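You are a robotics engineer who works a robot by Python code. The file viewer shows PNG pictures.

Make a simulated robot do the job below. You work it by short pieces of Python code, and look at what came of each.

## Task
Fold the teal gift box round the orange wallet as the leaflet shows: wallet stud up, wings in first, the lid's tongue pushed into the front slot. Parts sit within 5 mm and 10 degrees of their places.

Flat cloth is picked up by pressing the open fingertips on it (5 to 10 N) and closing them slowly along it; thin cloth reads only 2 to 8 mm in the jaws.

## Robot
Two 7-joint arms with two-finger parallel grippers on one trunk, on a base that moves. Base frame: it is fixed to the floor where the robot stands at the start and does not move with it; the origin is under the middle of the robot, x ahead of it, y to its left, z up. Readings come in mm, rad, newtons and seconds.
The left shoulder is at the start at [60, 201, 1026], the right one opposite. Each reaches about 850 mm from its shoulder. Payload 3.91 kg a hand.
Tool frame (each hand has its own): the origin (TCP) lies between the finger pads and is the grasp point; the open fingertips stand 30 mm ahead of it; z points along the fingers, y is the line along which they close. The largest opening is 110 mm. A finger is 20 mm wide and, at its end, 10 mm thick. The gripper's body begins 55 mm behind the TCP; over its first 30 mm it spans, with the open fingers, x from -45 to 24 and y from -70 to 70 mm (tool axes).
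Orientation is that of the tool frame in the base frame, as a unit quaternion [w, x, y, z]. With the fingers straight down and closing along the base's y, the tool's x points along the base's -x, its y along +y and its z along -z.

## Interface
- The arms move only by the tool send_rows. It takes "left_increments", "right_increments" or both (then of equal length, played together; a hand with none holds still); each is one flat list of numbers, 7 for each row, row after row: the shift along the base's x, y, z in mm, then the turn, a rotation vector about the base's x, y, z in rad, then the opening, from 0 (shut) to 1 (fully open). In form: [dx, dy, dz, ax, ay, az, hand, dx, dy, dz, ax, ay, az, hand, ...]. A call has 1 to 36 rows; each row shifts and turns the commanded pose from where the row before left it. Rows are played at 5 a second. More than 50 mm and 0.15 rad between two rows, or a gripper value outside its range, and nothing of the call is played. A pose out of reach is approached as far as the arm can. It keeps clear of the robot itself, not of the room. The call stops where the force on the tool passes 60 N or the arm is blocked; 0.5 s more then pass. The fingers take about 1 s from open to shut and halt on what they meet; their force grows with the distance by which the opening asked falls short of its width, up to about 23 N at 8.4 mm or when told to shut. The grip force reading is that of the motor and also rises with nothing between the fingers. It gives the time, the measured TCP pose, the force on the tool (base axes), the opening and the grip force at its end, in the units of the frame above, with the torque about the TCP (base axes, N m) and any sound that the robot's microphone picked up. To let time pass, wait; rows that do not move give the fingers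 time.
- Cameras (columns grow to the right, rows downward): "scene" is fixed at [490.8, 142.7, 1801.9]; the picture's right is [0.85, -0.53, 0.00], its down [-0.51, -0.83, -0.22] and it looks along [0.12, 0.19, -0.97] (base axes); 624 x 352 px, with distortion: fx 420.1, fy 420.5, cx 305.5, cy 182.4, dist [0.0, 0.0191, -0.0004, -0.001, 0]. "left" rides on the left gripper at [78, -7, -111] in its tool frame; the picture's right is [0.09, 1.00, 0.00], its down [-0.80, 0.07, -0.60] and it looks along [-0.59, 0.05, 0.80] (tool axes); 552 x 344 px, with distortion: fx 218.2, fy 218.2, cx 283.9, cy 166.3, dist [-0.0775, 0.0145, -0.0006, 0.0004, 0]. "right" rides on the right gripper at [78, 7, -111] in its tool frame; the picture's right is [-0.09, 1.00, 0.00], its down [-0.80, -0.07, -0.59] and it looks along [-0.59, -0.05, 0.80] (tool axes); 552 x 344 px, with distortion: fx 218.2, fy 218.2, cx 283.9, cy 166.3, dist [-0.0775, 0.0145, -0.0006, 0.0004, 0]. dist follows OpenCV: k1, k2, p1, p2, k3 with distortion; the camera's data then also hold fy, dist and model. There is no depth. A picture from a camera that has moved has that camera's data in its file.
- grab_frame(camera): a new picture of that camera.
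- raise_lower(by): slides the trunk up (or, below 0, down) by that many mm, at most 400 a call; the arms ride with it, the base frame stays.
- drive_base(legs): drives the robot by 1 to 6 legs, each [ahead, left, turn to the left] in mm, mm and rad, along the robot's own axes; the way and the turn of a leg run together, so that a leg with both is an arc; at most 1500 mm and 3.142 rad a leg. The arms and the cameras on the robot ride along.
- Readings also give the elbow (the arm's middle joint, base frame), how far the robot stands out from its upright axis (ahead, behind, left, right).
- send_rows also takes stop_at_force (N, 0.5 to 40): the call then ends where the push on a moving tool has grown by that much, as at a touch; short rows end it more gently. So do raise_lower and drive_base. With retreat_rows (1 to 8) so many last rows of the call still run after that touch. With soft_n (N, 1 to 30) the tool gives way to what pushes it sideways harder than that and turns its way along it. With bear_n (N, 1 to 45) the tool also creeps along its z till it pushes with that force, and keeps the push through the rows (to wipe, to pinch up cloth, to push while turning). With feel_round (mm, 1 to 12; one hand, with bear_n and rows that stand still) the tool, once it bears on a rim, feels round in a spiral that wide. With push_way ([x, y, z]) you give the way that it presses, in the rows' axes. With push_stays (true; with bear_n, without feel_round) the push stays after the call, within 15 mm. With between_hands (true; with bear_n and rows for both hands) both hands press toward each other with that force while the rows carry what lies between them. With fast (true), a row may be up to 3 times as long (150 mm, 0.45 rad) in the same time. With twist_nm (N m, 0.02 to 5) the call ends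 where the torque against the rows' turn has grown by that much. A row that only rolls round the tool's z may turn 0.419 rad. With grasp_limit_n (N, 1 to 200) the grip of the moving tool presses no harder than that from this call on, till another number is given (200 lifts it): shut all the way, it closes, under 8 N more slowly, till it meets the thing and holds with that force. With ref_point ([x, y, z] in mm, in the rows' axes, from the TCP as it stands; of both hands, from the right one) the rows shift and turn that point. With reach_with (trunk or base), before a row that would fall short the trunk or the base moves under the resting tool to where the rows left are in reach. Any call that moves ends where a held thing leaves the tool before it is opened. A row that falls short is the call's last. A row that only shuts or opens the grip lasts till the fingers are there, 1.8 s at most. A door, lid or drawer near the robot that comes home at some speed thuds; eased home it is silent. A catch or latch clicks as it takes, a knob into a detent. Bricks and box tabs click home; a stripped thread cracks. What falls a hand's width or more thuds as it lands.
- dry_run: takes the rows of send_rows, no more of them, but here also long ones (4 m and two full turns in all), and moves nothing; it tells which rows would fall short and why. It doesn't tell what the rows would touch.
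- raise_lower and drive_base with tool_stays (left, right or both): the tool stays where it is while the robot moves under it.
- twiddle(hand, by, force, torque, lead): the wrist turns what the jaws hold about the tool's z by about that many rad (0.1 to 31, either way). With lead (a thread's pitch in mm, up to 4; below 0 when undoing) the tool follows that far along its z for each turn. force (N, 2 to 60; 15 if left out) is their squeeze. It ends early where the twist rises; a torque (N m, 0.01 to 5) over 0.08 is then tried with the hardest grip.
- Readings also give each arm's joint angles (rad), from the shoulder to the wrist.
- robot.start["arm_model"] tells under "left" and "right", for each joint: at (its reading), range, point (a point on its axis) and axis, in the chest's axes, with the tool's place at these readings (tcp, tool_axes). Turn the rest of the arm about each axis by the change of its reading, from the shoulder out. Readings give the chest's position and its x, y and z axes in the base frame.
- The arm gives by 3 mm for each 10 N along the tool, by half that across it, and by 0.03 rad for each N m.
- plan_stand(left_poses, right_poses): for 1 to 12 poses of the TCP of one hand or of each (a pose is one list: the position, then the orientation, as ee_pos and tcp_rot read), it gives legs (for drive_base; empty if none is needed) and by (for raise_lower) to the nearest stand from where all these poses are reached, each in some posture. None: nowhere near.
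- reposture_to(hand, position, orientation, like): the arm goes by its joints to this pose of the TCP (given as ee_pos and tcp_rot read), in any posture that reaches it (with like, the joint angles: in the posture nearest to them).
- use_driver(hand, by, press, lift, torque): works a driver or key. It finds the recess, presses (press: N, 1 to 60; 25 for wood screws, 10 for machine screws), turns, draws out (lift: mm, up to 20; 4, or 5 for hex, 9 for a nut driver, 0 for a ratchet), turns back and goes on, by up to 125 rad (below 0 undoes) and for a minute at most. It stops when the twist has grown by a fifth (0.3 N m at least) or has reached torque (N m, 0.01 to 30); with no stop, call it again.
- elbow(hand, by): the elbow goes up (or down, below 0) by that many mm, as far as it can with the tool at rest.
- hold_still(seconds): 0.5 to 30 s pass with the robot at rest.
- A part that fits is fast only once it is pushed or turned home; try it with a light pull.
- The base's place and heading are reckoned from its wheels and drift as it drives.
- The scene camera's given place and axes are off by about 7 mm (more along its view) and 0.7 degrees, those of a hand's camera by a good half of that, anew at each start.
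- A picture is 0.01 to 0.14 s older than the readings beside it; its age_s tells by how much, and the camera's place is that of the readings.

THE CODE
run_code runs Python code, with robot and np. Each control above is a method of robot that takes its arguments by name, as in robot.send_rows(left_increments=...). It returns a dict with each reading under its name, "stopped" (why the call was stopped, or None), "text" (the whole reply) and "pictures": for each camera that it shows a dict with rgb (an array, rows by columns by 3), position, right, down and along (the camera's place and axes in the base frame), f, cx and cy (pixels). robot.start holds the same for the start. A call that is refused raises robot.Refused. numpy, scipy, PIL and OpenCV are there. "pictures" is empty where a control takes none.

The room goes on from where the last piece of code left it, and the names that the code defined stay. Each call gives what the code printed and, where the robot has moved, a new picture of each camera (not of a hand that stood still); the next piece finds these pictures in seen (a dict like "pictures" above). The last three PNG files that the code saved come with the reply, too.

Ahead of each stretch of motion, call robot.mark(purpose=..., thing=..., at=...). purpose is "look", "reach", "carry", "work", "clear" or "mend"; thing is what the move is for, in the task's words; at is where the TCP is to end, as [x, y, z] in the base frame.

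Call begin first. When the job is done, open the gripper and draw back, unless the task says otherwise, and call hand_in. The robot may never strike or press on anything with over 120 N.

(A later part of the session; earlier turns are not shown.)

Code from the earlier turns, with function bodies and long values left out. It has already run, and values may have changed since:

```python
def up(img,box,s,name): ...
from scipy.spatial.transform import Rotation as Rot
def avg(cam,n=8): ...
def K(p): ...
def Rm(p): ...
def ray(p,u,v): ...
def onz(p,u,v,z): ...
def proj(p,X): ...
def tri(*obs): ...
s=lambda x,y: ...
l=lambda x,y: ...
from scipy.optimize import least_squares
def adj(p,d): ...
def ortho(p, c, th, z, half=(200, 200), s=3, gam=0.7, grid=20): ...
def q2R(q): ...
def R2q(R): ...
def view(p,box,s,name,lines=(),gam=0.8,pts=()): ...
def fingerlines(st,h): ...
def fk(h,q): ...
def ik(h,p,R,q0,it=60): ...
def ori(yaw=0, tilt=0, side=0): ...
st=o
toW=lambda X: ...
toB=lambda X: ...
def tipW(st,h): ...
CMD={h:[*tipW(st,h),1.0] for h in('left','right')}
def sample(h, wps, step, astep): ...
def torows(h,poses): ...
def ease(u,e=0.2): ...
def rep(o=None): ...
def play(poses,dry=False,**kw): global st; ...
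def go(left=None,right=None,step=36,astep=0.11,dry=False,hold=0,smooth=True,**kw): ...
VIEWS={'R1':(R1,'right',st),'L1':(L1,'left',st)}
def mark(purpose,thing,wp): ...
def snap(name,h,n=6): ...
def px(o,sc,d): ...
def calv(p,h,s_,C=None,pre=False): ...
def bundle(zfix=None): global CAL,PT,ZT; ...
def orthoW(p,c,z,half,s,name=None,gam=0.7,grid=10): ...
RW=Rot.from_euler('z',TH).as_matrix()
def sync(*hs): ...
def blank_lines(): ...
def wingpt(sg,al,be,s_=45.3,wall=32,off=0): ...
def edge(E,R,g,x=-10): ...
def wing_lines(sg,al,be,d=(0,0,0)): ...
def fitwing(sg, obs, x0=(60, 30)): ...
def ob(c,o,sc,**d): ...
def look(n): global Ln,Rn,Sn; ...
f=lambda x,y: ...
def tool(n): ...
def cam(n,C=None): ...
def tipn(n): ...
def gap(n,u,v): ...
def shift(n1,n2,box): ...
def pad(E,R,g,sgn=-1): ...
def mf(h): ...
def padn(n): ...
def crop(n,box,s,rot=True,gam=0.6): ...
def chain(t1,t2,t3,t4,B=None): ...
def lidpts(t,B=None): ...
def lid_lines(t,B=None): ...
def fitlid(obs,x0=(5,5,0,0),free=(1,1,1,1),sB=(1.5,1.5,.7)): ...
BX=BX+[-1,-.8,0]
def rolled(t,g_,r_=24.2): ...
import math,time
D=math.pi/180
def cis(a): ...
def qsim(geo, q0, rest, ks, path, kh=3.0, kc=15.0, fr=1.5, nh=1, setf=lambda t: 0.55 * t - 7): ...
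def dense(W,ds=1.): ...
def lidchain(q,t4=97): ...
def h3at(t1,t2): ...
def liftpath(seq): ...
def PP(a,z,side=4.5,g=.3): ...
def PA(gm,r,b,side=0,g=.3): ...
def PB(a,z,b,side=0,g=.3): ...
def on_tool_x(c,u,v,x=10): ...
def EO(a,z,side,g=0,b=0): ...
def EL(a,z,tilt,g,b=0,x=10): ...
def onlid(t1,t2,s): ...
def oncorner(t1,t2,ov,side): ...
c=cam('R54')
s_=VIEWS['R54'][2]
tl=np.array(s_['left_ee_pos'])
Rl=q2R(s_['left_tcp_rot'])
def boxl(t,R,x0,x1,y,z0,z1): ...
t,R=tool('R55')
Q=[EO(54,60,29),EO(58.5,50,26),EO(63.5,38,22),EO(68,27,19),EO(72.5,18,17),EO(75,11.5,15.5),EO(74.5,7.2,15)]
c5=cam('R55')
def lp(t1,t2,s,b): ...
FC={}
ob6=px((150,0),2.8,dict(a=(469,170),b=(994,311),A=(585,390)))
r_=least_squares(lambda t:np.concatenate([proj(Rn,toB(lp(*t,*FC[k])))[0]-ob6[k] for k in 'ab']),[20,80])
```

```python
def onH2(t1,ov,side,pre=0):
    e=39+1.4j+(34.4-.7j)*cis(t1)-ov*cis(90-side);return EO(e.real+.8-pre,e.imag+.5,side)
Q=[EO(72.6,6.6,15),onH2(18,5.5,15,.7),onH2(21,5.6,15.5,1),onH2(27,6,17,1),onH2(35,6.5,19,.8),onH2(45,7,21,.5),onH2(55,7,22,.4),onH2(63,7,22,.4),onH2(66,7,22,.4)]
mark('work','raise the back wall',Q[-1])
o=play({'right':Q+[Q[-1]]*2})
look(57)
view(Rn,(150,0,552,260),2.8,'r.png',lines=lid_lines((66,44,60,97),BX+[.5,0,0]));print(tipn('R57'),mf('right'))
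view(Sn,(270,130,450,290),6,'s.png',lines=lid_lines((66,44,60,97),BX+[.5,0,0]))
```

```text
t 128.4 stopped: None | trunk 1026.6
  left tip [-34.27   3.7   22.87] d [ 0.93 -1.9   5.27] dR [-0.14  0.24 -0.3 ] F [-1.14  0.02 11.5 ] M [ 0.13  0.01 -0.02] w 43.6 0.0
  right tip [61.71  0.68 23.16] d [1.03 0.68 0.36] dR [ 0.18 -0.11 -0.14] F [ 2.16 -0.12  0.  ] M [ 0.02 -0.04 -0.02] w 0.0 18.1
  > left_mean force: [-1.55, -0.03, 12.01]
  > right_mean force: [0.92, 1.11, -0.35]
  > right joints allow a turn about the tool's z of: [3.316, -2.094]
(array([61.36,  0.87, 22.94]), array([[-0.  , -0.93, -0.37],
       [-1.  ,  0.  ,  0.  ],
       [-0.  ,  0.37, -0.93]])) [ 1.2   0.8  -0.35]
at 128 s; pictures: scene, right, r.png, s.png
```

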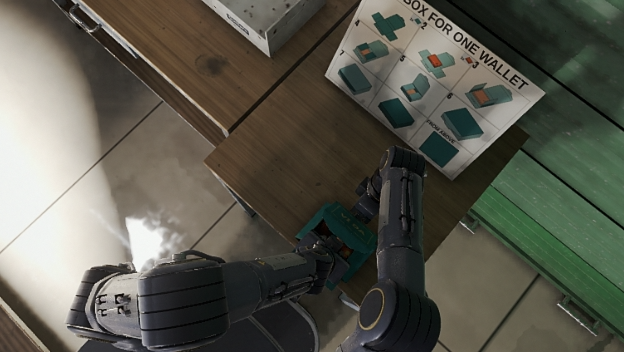

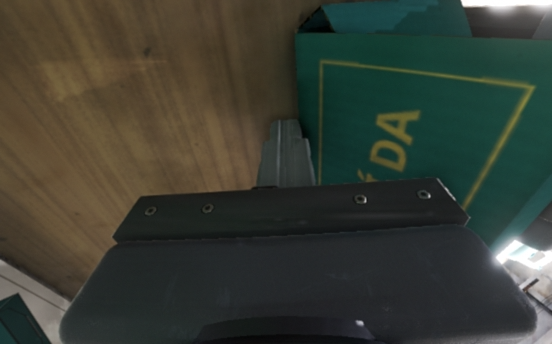

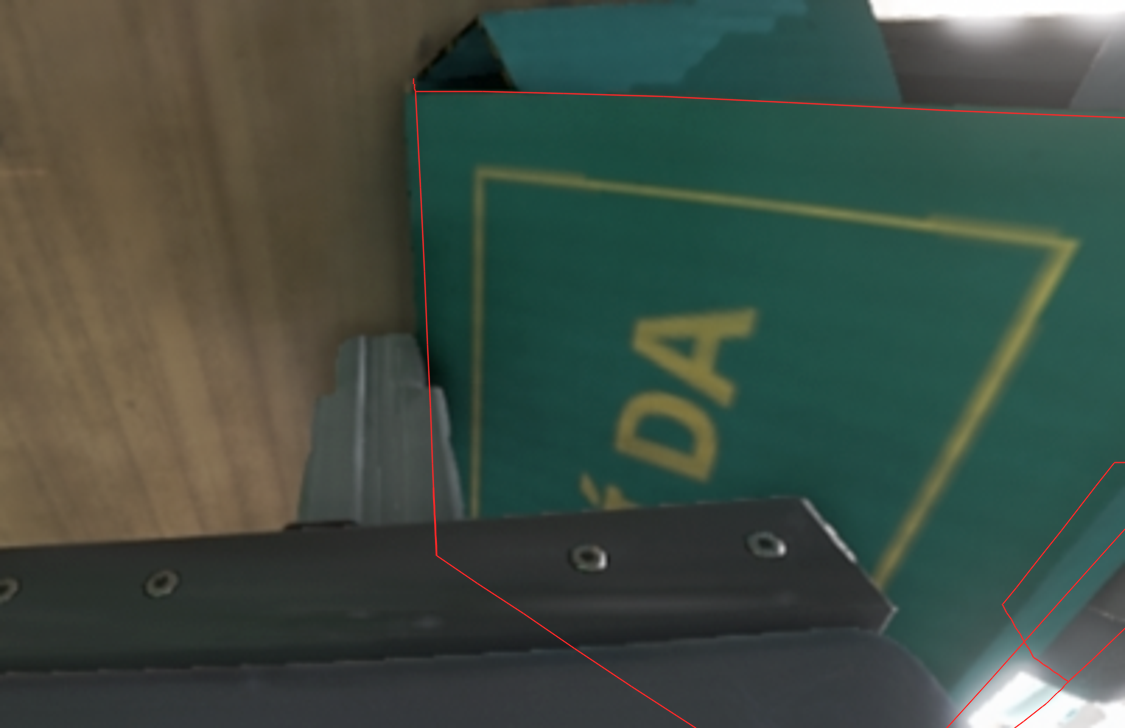

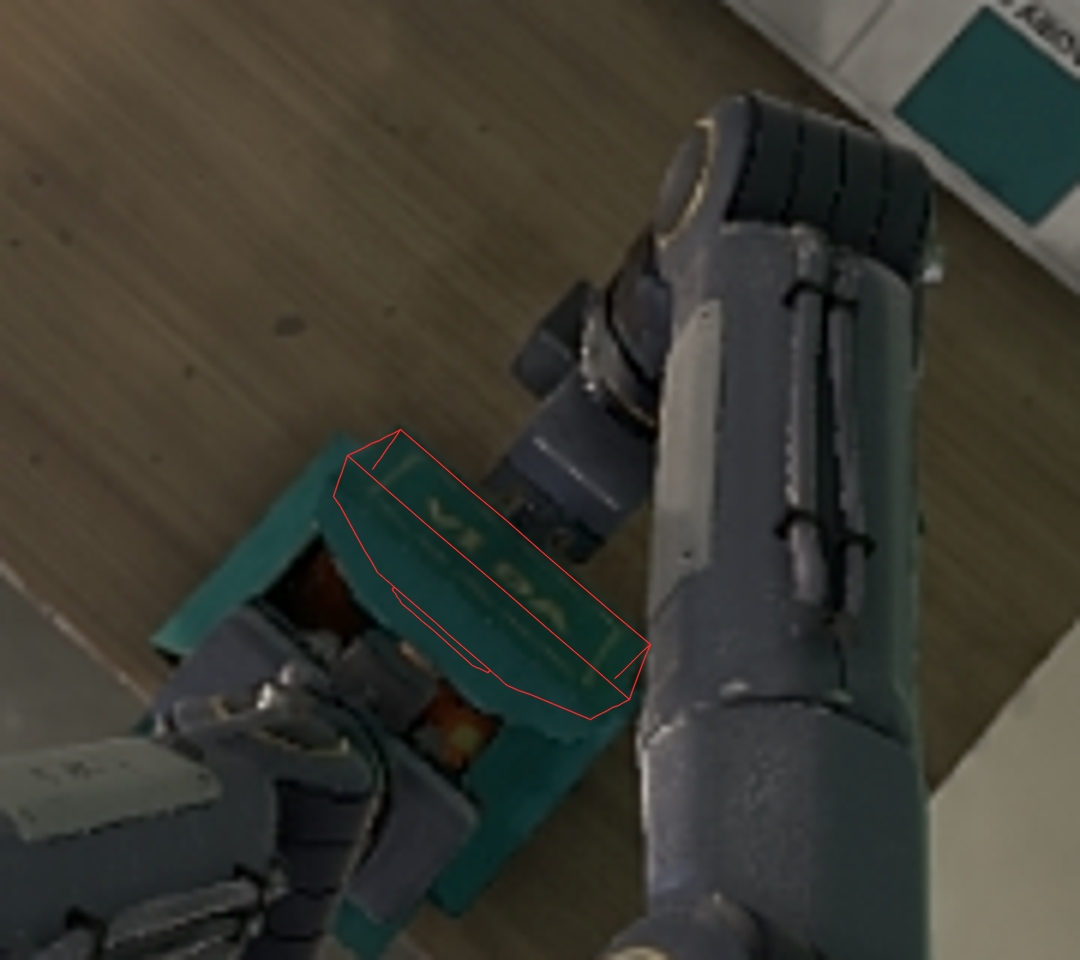

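```python
TL=65
QR=[EO(54,25.3,21),EO(59.5,24.5,19.5),EO(65,24,18),EO(68,27,18),EO(67,38,19),EO(64,53,20),EO(61,65,21),EO(59.5,70,21)]
WL=[(np.array([-36,5.6,30.]),ori(0,21),.4),EL(-48,55,35,.42,7),EL(-55,74,48,.5,9),EL(-58,79,58,.85,11),EL(-58,78,TL,1.,12)]
c_,f_=sample('left',WL,22,.1);n=int(np.ceil(c_));QL=[f_(ease(i/n)) for i in range(1,n+1)];print(n)
QL=[tuple(CMD['left'])]*6+QL;QR=QR+[QR[-1]]*(len(QL)-len(QR))
r_=robot.dry_run(left_increments=torows('left',QL),right_increments=torows('right',QR))['text'];print(r_)
if 'every row' in r_:
    mark('reach','the two wings',QL[-1])
    o=play({'left':QL,'right':QR})
    look(58)
    WLs=wing_lines(1,60,57,[-18.5,.5,0])+wing_lines(-1,69,69,[-18.5,.5,0])
    view(Ln,(0,0,552,344),2,'l.png',lines=WLs+lid_lines((44,55,60,97),BX+[.5,0,0]))
    view(Rn,(150,0,552,260),2.8,'r.png',lines=lid_lines((44,55,60,97),BX+[.5,0,0]))
```

```text
9
every row is in reach
t 133.5 stopped: None | trunk 1026.4
  left tip [-54.68   9.82  87.97] d [-0.91 -2.18  0.91] dR [-0.03  0.32 -0.34] F [ 0.68  0.53 -0.4 ] M [0.02 0.02 0.01] w 109.5 0.1
  right tip [68.11  1.57 67.3 ] d [-0.73  1.57  0.89] dR [-0.11 -0.48 -0.2 ] F [ 0.46 -0.55  0.7 ] M [-0.05 -0.02  0.  ] w 0.0 18.2
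  > left joints allow a turn about the tool's z of: [0.175, -3.665]
  > right joints allow a turn about the tool's z of: [4.538, -2.094]
at 133 s; pictures: scene, right, left, l.png, r.png
```

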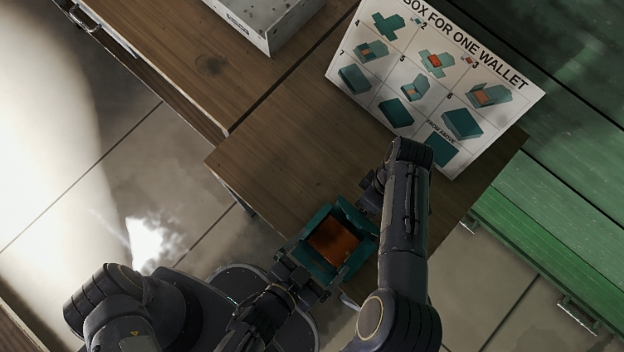

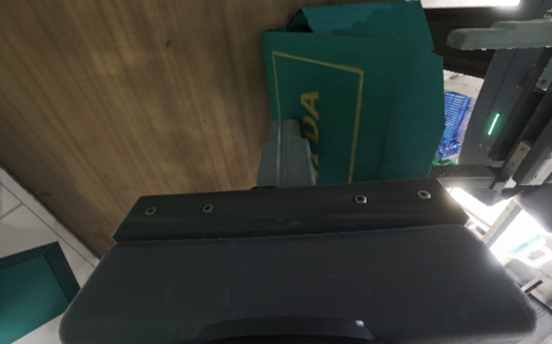

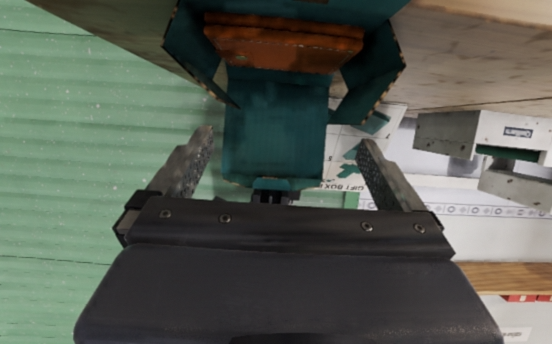

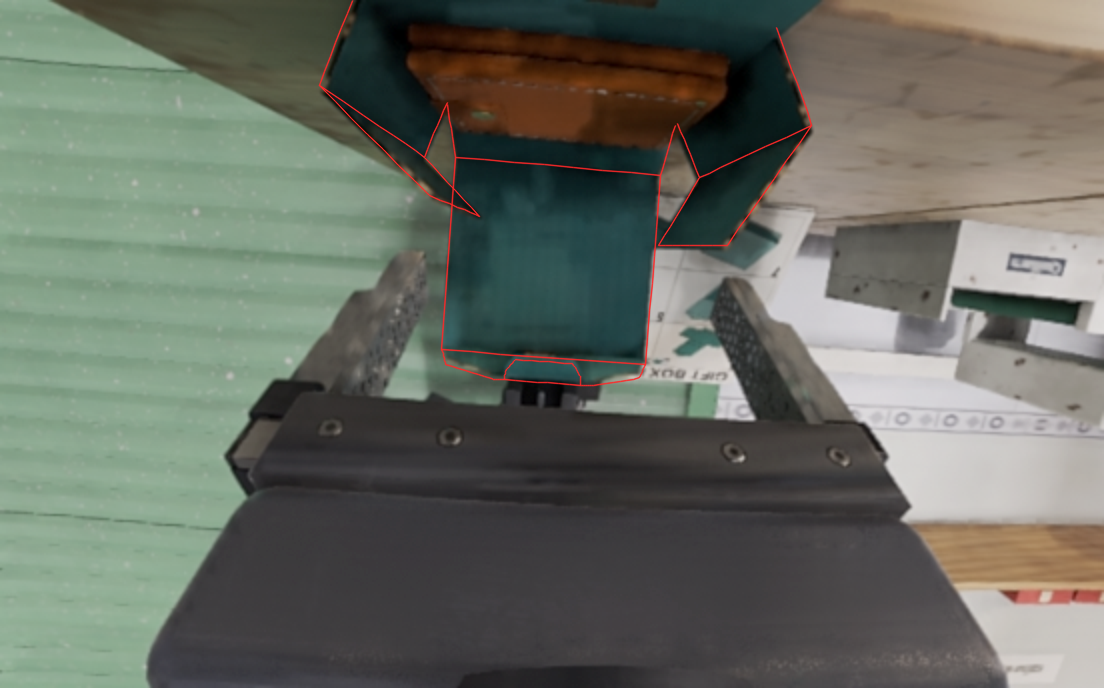

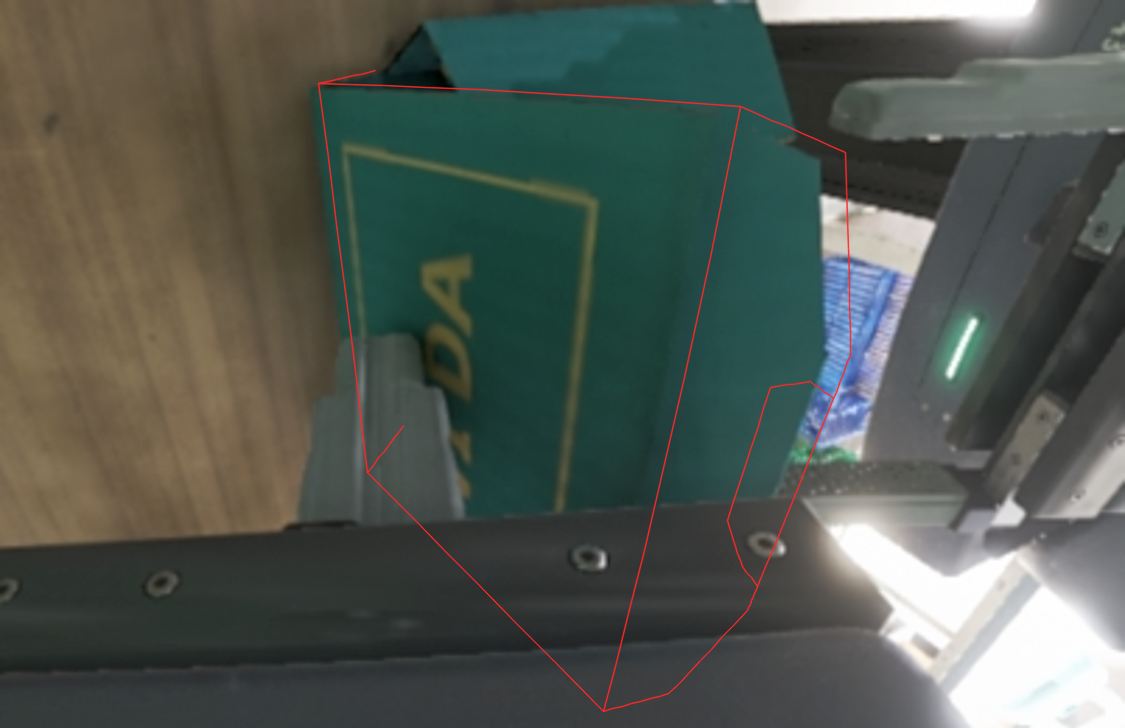

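```python
print(st['text'])
def chestpose(wp,shift=(0,0,0)):
    Cx=np.array(st['chest axes']);c=np.array(st['chest position'])+RW@np.array(shift,float)
    return Cx@(toB(wp[0]-30*wp[1][:,2])-c),Cx@RW@wp[1]
q=np.array(st['left_joint angles'])
for sh in[(0,0,0),(-60,0,0),(-75,0,0)]:
    print(sh);qq=q.copy()
    for wp in[tuple(CMD['left']),EL(-58,34,TL,.5),EL(-125,25,TL,.9),EL(-112,-9,TL,.9,0,-10),EL(-96,-9,TL,.9,0,-10),EL(-77,21,TL,.9,0,-10)]:
        qq,e1,e2,P_=ik('left',*chestpose(wp,sh),qq);print('  ',qq.round(2),round(e1,1),round(e2,3))
```

```text
t: 133.5
left_ee_pos: [541.4, 173.2, 879.5]
left_tcp_rot: [0.53, -0.119, 0.837, 0.075]
left_contact_force: [0.5, 0.7, -0.4]
left_moment: [0.01, 0.02, 0.01]
left_grip_width: 109.5
left_grasp_force: 0.1
left_joint angles: [-1.576, 1.19, -0.586, 2.334, 1.059, -0.721, 0.173]
left_elbow: [253.6, 50.2, 1253.3]
right_ee_pos: [697.6, 210.7, 874.1]
right_tcp_rot: [0.143, 0.787, -0.59, -0.106]
right_contact_force: [0.6, -0.4, 0.7]
right_moment: [-0.04, -0.03, 0.0]
right_grip_width: 0.0
right_grasp_force: 18.2
right_joint angles: [-0.305, 1.127, 0.03, 1.011, -0.223, 1.466, -1.105]
right_elbow: [563.3, 27.0, 1194.9]
left joints allow a turn about the tool's z of: [0.175, -3.665]
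right joints allow a turn about the tool's z of: [4.538, -2.094]
trunk travel left (down, up): [-471.0, 119.0]
robot x, y, heading: [180.7, 88.0, 0.291]
stands out: [662.0, 287.0, 287.0, 291.0]
chest position: [183.3, 86.2, 1026.4]
chest axes: [[0.9588, 0.2841, -0.0018], [-0.2841, 0.9588, 0.0005], [0.0019, 0.0001, 1.0]]
(0, 0, 0)
   [-1.57  1.2  -0.58  2.33  1.06 -0.73  0.19] 0.0 0.0
   [-1.53  1.36 -0.51  2.25  1.08 -0.78  0.27] 0.1 0.0
   [-1.71  1.37 -0.36  2.32  1.33 -0.81  0.26] 0.0 0.0
   [-1.67  1.56 -0.32  2.22  1.29 -0.85  0.38] 0.0 0.0
   [-1.63  1.57 -0.36  2.21  1.23 -0.84  0.39] 0.0 0.0
   [-1.61  1.47 -0.44  2.24  1.17 -0.8   0.35] 0.0 0.0
(-60, 0, 0)
   [-1.41  1.21 -0.66  2.22  0.88 -0.7   0.19] 0.0 0.0
   [-1.37  1.36 -0.59  2.14  0.92 -0.75  0.25] 0.0 0.0
   [-1.53  1.38 -0.47  2.25  1.1  -0.81  0.28] 0.0 0.0
   [-1.48  1.56 -0.42  2.16  1.09 -0.87  0.37] 0.0 0.0
   [-1.44  1.56 -0.46  2.13  1.04 -0.85  0.37] 0.0 0.0
   [-1.42  1.46 -0.52  2.15  0.98 -0.8   0.33] 0.0 0.0
(-75, 0, 0)
   [-1.38  1.22 -0.68  2.18  0.85 -0.68  0.19] 0.0 0.0
   [-1.34  1.36 -0.61  2.11  0.89 -0.74  0.24] 0.0 0.0
   [-1.49  1.38 -0.5   2.23  1.05 -0.8   0.28] 0.0 0.0
   [-1.43  1.55 -0.45  2.14  1.04 -0.86  0.36] 0.0 0.0
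   [-1.4   1.55 -0.48  2.11  1.   -0.85  0.36] 0.0 0.0
   [-1.38  1.46 -0.54  2.13  0.95 -0.79  0.32] 0.0 0.0
at 133 s; pictures: none, as the robot has not moved
```

```python
mark('reach','the front of the box',tuple(CMD['left']))
o=robot.drive_base(legs=[[-62,0,0]],tool_stays='both');st=o;rep(o);print(o['text'])
look(59)
print(tipn('L59')[0]-tipn('L58')[0],tipn('R59')[0]-tipn('R58')[0])
view(Ln,(0,0,552,344),2,'l.png',lines=WLs+lid_lines((42,55,60,97),BX+[.5,0,0]))
view(Rn,(150,0,552,260),2.8,'r.png',lines=lid_lines((42,55,60,97),BX+[.5,0,0]))
```

```text
t 135.3 stopped: None | trunk 1026.2
  left tip [-52.69  11.02  86.42] d [ 1.09 -0.98 -0.64] dR [-0.08  0.01 -0.33] F [-0.47 -0.17 -0.4 ] M [ 0.01  0.04 -0.02] w 109.5 0.0
  right tip [68.03  2.01 67.2 ] d [-0.81  2.01  0.79] dR [-0.11 -0.48 -0.2 ] F [-0.43 -0.39 -0.3 ] M [-0.01 -0.01 -0.04] w 0.0 18.1
t: 135.3
left_ee_pos: [542.9, 174.9, 877.8]
left_tcp_rot: [0.532, -0.119, 0.835, 0.075]
left_contact_force: [-0.4, -0.3, -0.4]
left_moment: [0.0, 0.04, -0.02]
left_grip_width: 109.5
left_grasp_force: 0.0
left_joint angles: [-1.403, 1.206, -0.654, 2.213, 0.883, -0.703, 0.171]
left_elbow: [244.2, 55.2, 1248.0]
right_ee_pos: [697.4, 211.1, 874.0]
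right_tcp_rot: [0.143, 0.787, -0.59, -0.106]
right_contact_force: [-0.3, -0.5, -0.3]
right_moment: [-0.01, -0.01, -0.04]
right_grip_width: 0.0
right_grasp_force: 18.1
right_joint angles: [-0.283, 1.354, 0.024, 0.522, -0.236, 1.714, -1.192]
right_elbow: [523.3, 38.8, 1127.9]
trunk travel left (down, up): [-470.0, 120.0]
robot x, y, heading: [121.1, 67.6, 0.293]
stands out: [722.0, 287.0, 288.0, 290.0]
chest position: [125.8, 68.6, 1026.2]
chest axes: [[0.9584, 0.2855, -0.002], [-0.2855, 0.9584, 0.0004], [0.002, 0.0002, 1.0]]
[ 1.69  0.14 -1.32] [0.45 0.76 0.02]
at 135 s; pictures: scene, l.png, r.png
```

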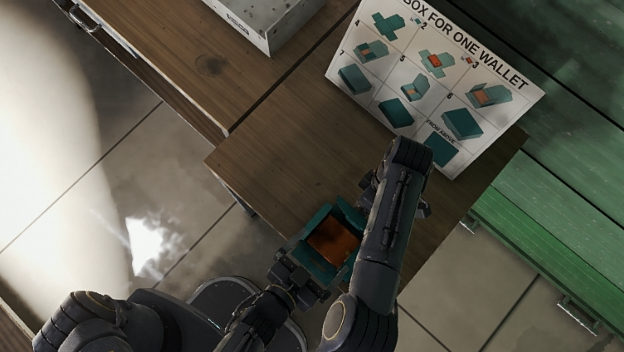

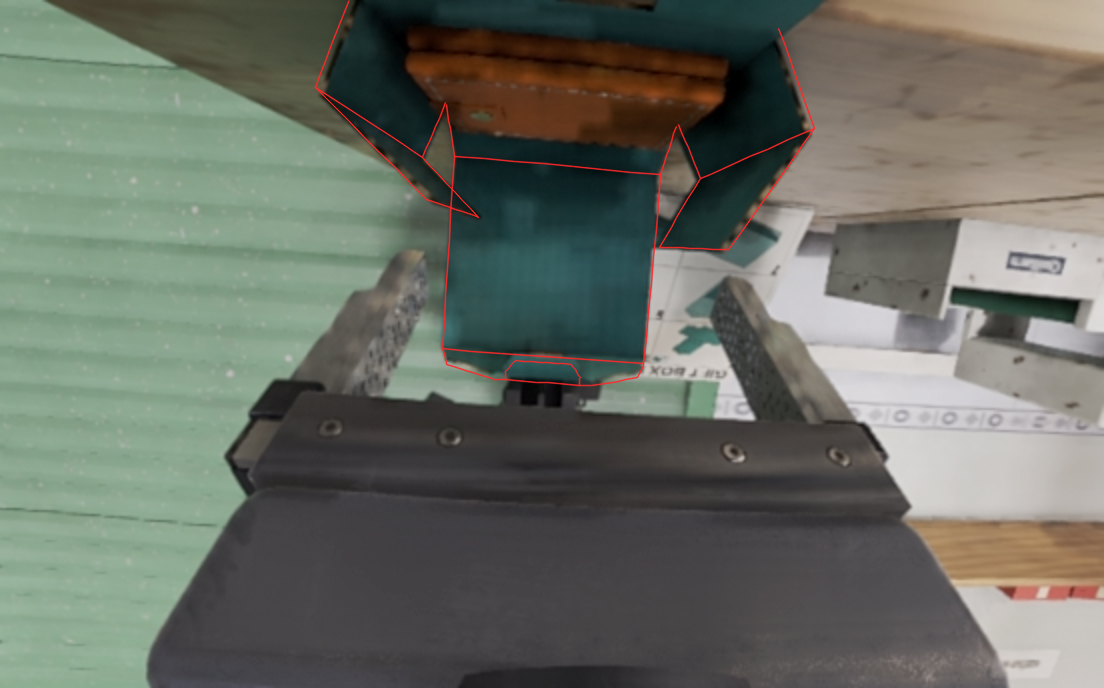

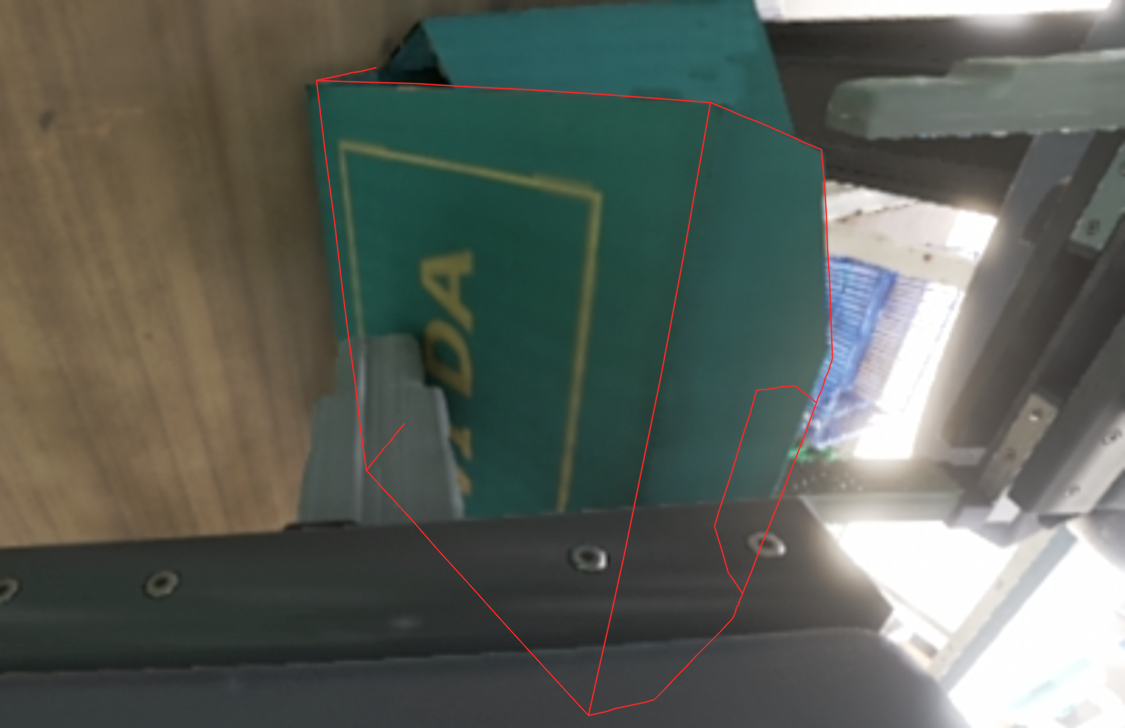

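```python
NM=['a','b','z','yaw','aL','bL','aR','bR','t1','t2','t3','t4','tf']
def boxpts(p):
    d=lidpts([p[k] for k in('t1','t2','t3','t4')],np.array([0,0,.8]));e=np.array([0,1.,0])
    h=chain(p['t1'],p['t2'],0,0,np.array([0,0,.8]));u=(h[2]-h[1])/118;nn=np.array([u[2],0,-u[0]])
    f0=np.array([-57.5,0,1.4]);fu=np.array([-math.cos(p['tf']*D),0,math.sin(p['tf']*D)])
    for S,sg in(('L',1),('R',-1)):
        for E_,ee in(('F',-1),('B',1)):
            d['b'+E_+S]=np.array([56*ee,64*sg,1.2]);d['c'+E_+S]=wingpt(sg,p['a'+S],0,0)+[56*ee,0,.6];d['t'+E_+S]=wingpt(sg,p['a'+S],p['b'+S])+[50.5*ee,0,.6]
        d['0'+S]=f0+63.5*sg*e;d['w'+S]=f0+32.5*fu+63.5*sg*e;d['u'+S]=f0+13.2*fu+23.25*sg*e;d['d'+S]=f0+6.9*fu+23.25*sg*e
        d['ga'+S]=h[1]+17.5*u+.75*nn+50*sg*e;d['gb'+S]=h[1]+100*u+.75*nn+50*sg*e
    Rz=Rot.from_euler('z',p['yaw'],degrees=True).as_matrix()
    return{k:Rz@v+[p['a'],p['b'],p['z']] for k,v in d.items()}
def box_lines(p):
    d=boxpts(p);ks='123sf4mt'
    Ls=[[k+'L' for k in ks]+[k+'R' for k in ks[::-1]]]+[[k+'L',k+'R'] for k in '234']+[['0L','wL','wR','0R'],['uL','uR','dR','dL','uL']]+[[k+S for k in('bF','cF','tF','tB','cB','bB')] for S in 'LR']
    return[[toB(d[k]) for k in L] for L in Ls]
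def fitbox(obs,p0,**sd):
    S=dict(zip(NM,[8,8,1,3]+[30]*9));S.update(sd);x0=np.array([p0[k] for k in NM],float);sv=np.array([S[k] for k in NM])
    def f(x):
        d=boxpts(dict(zip(NM,x)));return np.r_[np.concatenate([proj(c,toB(d[k]))[0]-[u,v] for c,k,u,v in obs])/.6,(x-x0)/sv]
    r_=least_squares(f,x0);e=np.sqrt(np.diag(np.linalg.inv(r_.jac.T@r_.jac)))
    print(' '.join('%s %.1f(%.1f)'%t for t in zip(NM,r_.x,e)),'| res',{o_[1]:round(float(np.hypot(*r_.fun[2*i:2*i+2])*.6),1) for i,o_ in enumerate(obs)});return dict(zip(NM,r_.x))
def camc(n):
    c=dict(cam(n));h=VIEWS[n][1];c['position']=np.array(c['position'])+RW@(CMD[h][0]-tipn(n)[0]);return c
BP=dict(zip(NM,[-18,0,0,0,60,57,69,69,42,55,60,95,0]))
OL=ob(camc('L59'),(0,0),2,cFR=(320,91),tFR=(430,197),tBR=(476,218),bBR=(445,105),bBL=(677,126),cBL=(698,178),tBL=(657,247),tFL=(726,250),cFL=(811,130),bFL=(777,32),**{'2R':(454,157),'2L':(659,174),'3R':(441,349),'3L':(642,363)})
PL=fitbox(OL,BP)
OR=ob(camc('R59'),(150,0),2.8,cBR=(422,20),bBR=(385,72),cFR=(754,0),gaR=(343,146),gbR=(599,195),**{'2R':(308,85),'3R':(712,103)})
PR=fitbox(OR,BP,aR=1,bR=1)
RR=[tuple(CMD['right'])]*2+[EO(20,90,24),EO(-22,80,28),EO(-31,69,38,.7),EO(-31,69,38,.7),EO(-31,69,38,.7),EO(-31,69,38,.7),EO(-31,69,38,.7),EO(-41,37,21,.7),EO(-41,37,21,.7)]
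LL=[EL(-58,58,TL,.85),EL(-58,34,TL,.5),EL(-58,34,TL,.5),EL(-58,34,TL,.5),EL(-58,34,TL,.5),EL(-122,25,TL,.9),EL(-112,-9,TL,.9,0,-10),EL(-96,-9,TL,.9,0,-10),EL(-77,21,TL,.9,0,-10),EL(-77,21,TL,.9,0,-10),EL(-80,21,TL,.45,0,-10)]
play({'left':LL,'right':RR},dry=True)
```

```text
a -18.1(0.5) b 2.0(0.3) z -0.3(0.2) yaw -0.5(0.2) aL 59.9(0.6) bL 57.3(0.9) aR 69.1(0.7) bR 69.4(0.9) t1 43.3(1.0) t2 54.8(1.8) t3 60.0(30.0) t4 95.0(30.0) tf 0.0(30.0) | res {'cFR': 1.0, 'tFR': 1.0, 'tBR': 1.5, 'bBR': 1.1, 'bBL': 0.7, 'cBL': 0.5, 'tBL': 0.3, 'tFL': 0.4, 'cFL': 0.4, 'bFL': 0.7, '2R': 0.2, '2L': 0.6, '3R': 0.5, '3L': 0.6}
a -19.0(0.5) b 0.0(0.3) z -1.3(0.5) yaw -0.5(0.2) aL 60.0(30.0) bL 57.0(30.0) aR 68.7(0.6) bR 69.0(1.0) t1 34.2(1.0) t2 67.0(1.4) t3 60.0(30.0) t4 95.0(30.0) tf 0.0(30.0) | res {'cBR': 0.6, 'bBR': 0.6, 'cFR': 0.4, 'gaR': 0.1, 'gbR': 2.2, '2R': 0.3, '3R': 1.8}
left hand would fall short: row 7, 8 (row 7: the arm would meet the robot's body; short by 44.0 mm and 0.0 rad; another posture of the arm reaches the last pose; with reach_with the robot looks for a place from which the rows are in reach)
at 135 s; pictures: scene
```

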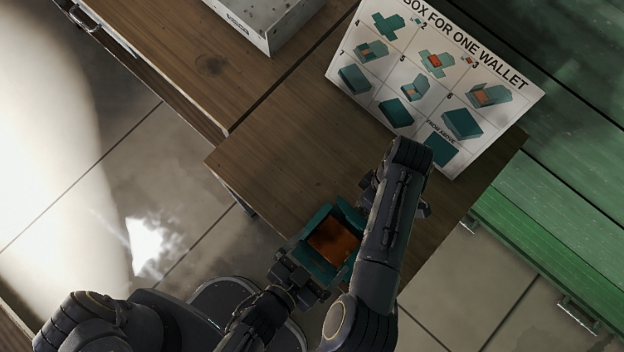

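```python
def dr(L=None,R=None):
    a={}
    if L:a['left_increments']=torows('left',L)
    if R:a['right_increments']=torows('right',R)
    return robot.dry_run(**a)['text'][:190]
pre=[EL(-58,58,TL,.85),EL(-58,34,TL,.5)]
for t_ in(65,58,50,42):
    for a_,z_ in((-112,20),(-112,5),(-112,-9),(-96,-9)):
        print(t_,a_,z_,dr(pre+[EL(-112,40,t_,.9,0,-10),EL(a_,z_,t_,.9,0,-10)]))
```

```text
65 -112 20 left hand would fall short: row 4 (row 4: the arm would meet the robot's body; short by 14.0 mm and 0.0 rad; the last pose is in reach with the trunk moved by -50.0 mm; with reach_with the r
65 -112 5 left hand would fall short: row 4 (row 4: the arm would meet the robot's body; short by 30.0 mm and 0.0 rad; the last pose is in reach with the trunk moved by -50.0 mm; with reach_with the r
65 -112 -9 left hand would fall short: row 4 (row 4: the arm would meet the robot's body; short by 44.0 mm and 0.0 rad; the last pose is in reach with the trunk moved by -50.0 mm; with reach_with the r
65 -96 -9 left hand would fall short: row 4 (row 4: the arm would meet the robot's body; short by 44.0 mm and 0.0 rad; the last pose is in reach with the trunk moved by -50.0 mm; with reach_with the r
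58 -112 20 every row is in reach
58 -112 5 every row is in reach
58 -112 -9 left hand would fall short: row 4 (row 4: the arm would meet the robot's body; short by 14.0 mm and 0.0 rad; the last pose is in reach with the trunk moved by -50.0 mm; with reach_with the r
58 -96 -9 every row is in reach
50 -112 20 every row is in reach
50 -112 5 every row is in reach
50 -112 -9 every row is in reach
50 -96 -9 every row is in reach
42 -112 20 every row is in reach
42 -112 5 every row is in reach
42 -112 -9 every row is in reach
42 -96 -9 every row is in reach
at 135 s; pictures: scene
```

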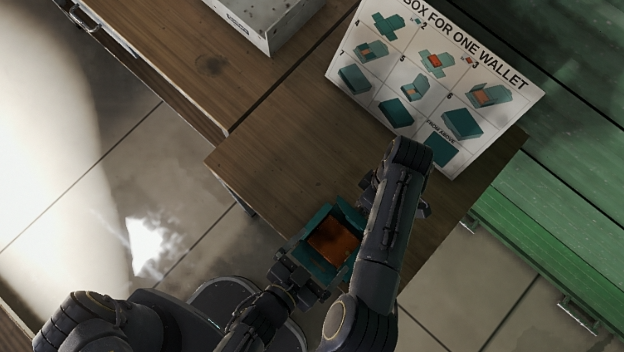

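```python
G_=[(10,74,110),(9.5,68.5,110),(7.5,64.8,110),(5.5,62.8,105),(3,60.5,99),(.7,58,93),(0,54,83),(0,49.5,73),(0,44.5,65),(0,39.5,59),(0,36,55),(0,34,55),(0,34,55)]
Q=[EL(-58-min(i,4)*.5,z,TL,(G_[min(i+1,len(G_)-1)][2]+w)/220,b+2) for i,(b,z,w) in enumerate(G_)]
print(dr(Q))
mark('work','fold the wings in',Q[-1])
o=play({'left':Q})
look(60)
P_=dict(PL,aL=90,bL=90,aR=90,bR=90)
view(camc('L60'),(100,0,460,230),3,'l.png',lines=box_lines(P_))
view(Sn,(270,160,430,310),6,'s.png')
```

```text
every row is in reach
t 138.0 stopped: None | trunk 1026.2
  left tip [-54.4    1.1   44.53] d [ 1.37 -0.9   1.47] dR [ 0.11 -0.02 -0.21] F [0.21 0.36 0.4 ] M [-0.02 -0.03  0.  ] w 56.7 0.0
  right tip [68.09  2.06 67.59] d [-0.74  2.06  1.17] dR [-0.2  -0.55 -0.18] F [-0.34  0.62  0.  ] M [ 0.   -0.02  0.  ] w 0.0 18.1
  > left joints allow a turn about the tool's z of: [1.047, -4.712]
at 138 s; pictures: scene, left, l.png, s.png
```

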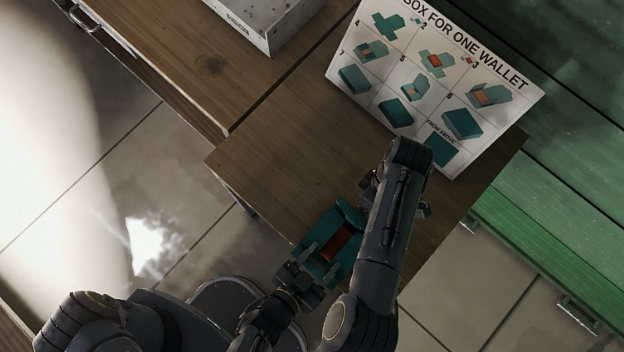

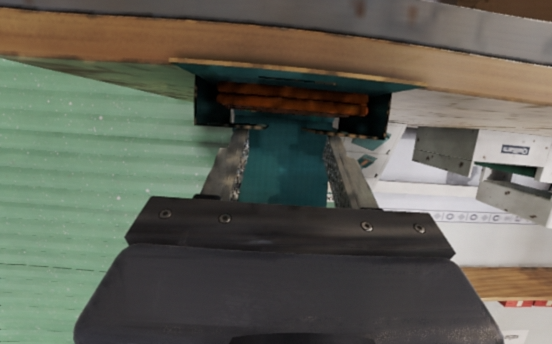

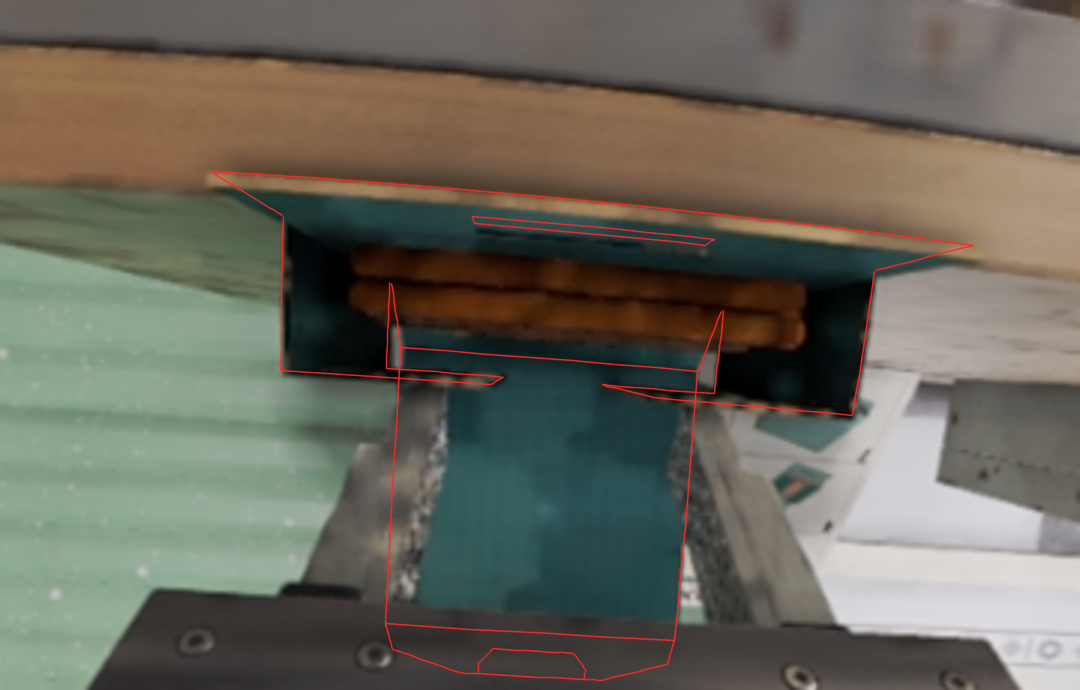

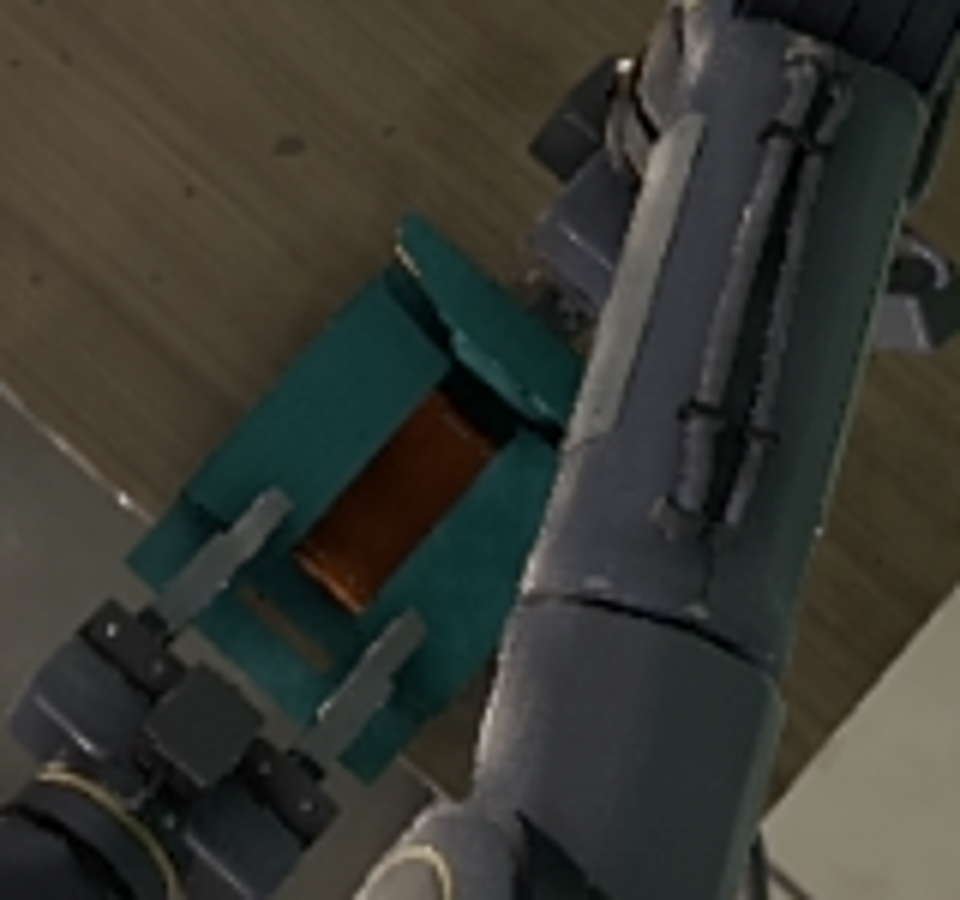

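```python
def span(n,f,b=0):
    # right hand from near finger's outer edge n and far pad's edge f
    v=complex(*f)-complex(*n);return EO(n[0],n[1],-math.degrees(math.atan2(v.imag,v.real)),(abs(v)-10)/110,b)
end=span((-30,69.5),(40.5,21));gE=end[2];print(end)
Q=[EO(56,70,21.5,.25),EO(47,70.3,23.5,.5),EO(35,70.6,26.5,gE),EO(22,71,29.5,gE),EO(9,71,32,gE),EO(-3,71,34,gE),EO(-13,70.6,34.5,gE),EO(-20,70.2,34.5,gE),EO(-25,69.9,34.5,gE),EO(-28.5,69.6,34.5,gE),end]
r_=dr(R=Q);print(r_)
if 'every row' in r_:
    mark('work','fold the lid over the wings',Q[-1])
    o=play({'right':Q})
    look(61)
    P_=dict(PL,aL=90,bL=90,aR=90,bR=90,t1=87,t2=67.5)
    view(camc('L61'),(100,0,460,230),3,'l.png',lines=box_lines(P_))
    view(camc('R61'),(100,0,500,230),2.8,'r.png',lines=box_lines(dict(P_,a=PR['a'],b=PR['b'],z=PR['z'])))
    view(Sn,(270,160,430,310),6,'s.png')
```

```text
(array([ 9.37, -0.  , 42.42]), array([[-0.  , -0.82, -0.57],
       [-1.  ,  0.  ,  0.  ],
       [ 0.  ,  0.57, -0.82]]), 0.6870146130980556)
right hand would fall short: row 3 (row 3: joint 4 at its end (1 is at the shoulder); short by 6.0 mm and 0.052 rad; another posture of the arm reaches the last pose; with reach_with the rob
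at 138 s; pictures: scene
```

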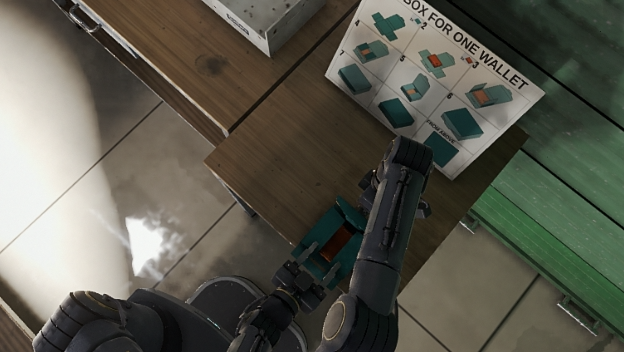

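```python
Q=[EO(53,70,21,.1),EO(42,70.3,21,.3),EO(30,70.6,21,.5),EO(17,71,22,gE),EO(5,71,25.5,gE),EO(-6,71,29,gE),EO(-15,70.6,32,gE),EO(-21,70.2,34,gE),EO(-25.5,69.9,34.5,gE),EO(-28.5,69.6,34.5,gE),end]
r_=dr(R=Q);print(r_)
if 'every row' in r_:
    mark('work','fold the lid over the wings',Q[-1])
    o=play({'right':Q})
    look(61)
    P_=dict(PL,aL=90,bL=90,aR=90,bR=90,t1=87,t2=67.5)
    view(camc('L61'),(100,0,460,230),3,'l.png',lines=box_lines(P_))
    view(camc('R61'),(100,0,500,230),2.8,'r.png',lines=box_lines(dict(P_,a=PR['a'],b=PR['b'],z=PR['z'])))
    view(Sn,(270,160,430,310),6,'s.png')
```

```text
every row is in reach
t 141.1 stopped: None | trunk 1026.2
  left tip [-54.87  -0.29  42.69] d [ 0.91 -2.29 -0.37] dR [-0.16 -0.14 -0.23] F [-3.27  1.28 -1.6 ] M [ 0.02 -0.05 -0.01] w 54.0 0.3
  right tip [10.    1.95 43.85] d [0.63 1.95 1.44] dR [-0.27 -0.44 -0.18] F [ 4.31 -2.01  3.7 ] M [-0.01  0.08  0.03] w 75.6 0.1
  > right joints allow a turn about the tool's z of: [4.363, -1.92]
at 141 s; pictures: scene, right, l.png, r.png, s.png
```

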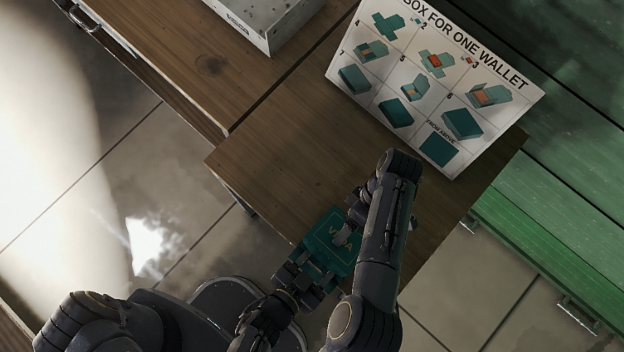

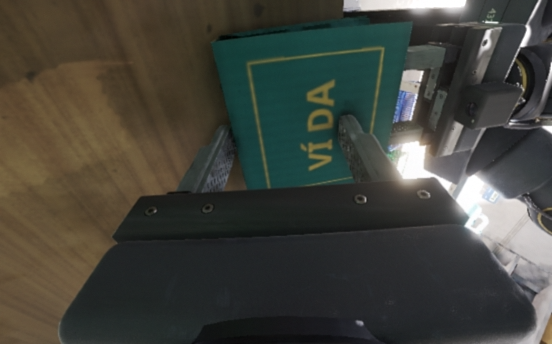

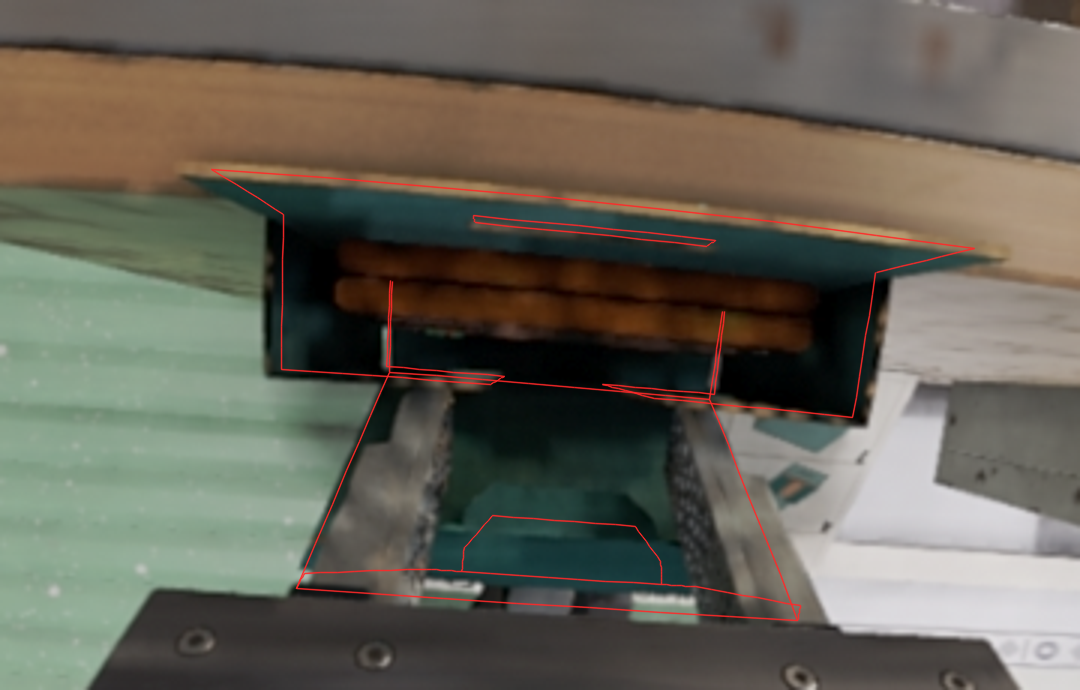

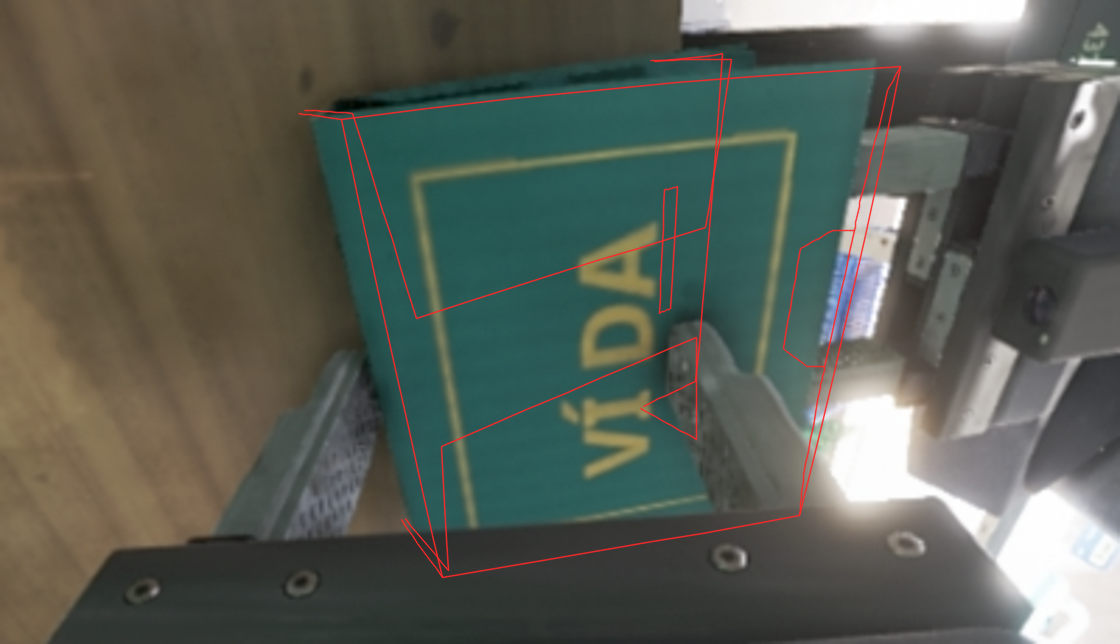

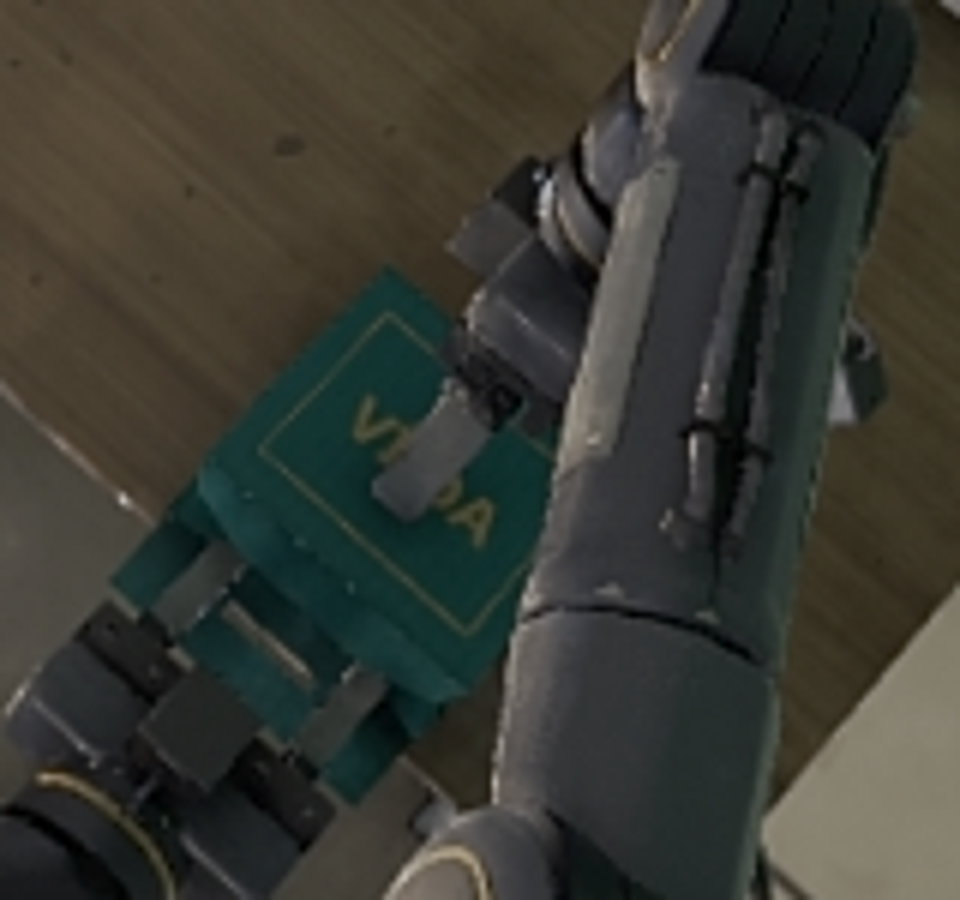

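```python
view(cam('L61'),(150,40,450,220),3.7,'l.png',gam=.45)
view(cam('R61'),(330,0,500,190),5,'r.png',gam=.6)
view(cam('R61'),(190,0,300,190),5,'r2.png',gam=.45)
```

```text
at 141 s; pictures: l.png, r.png, r2.png
```

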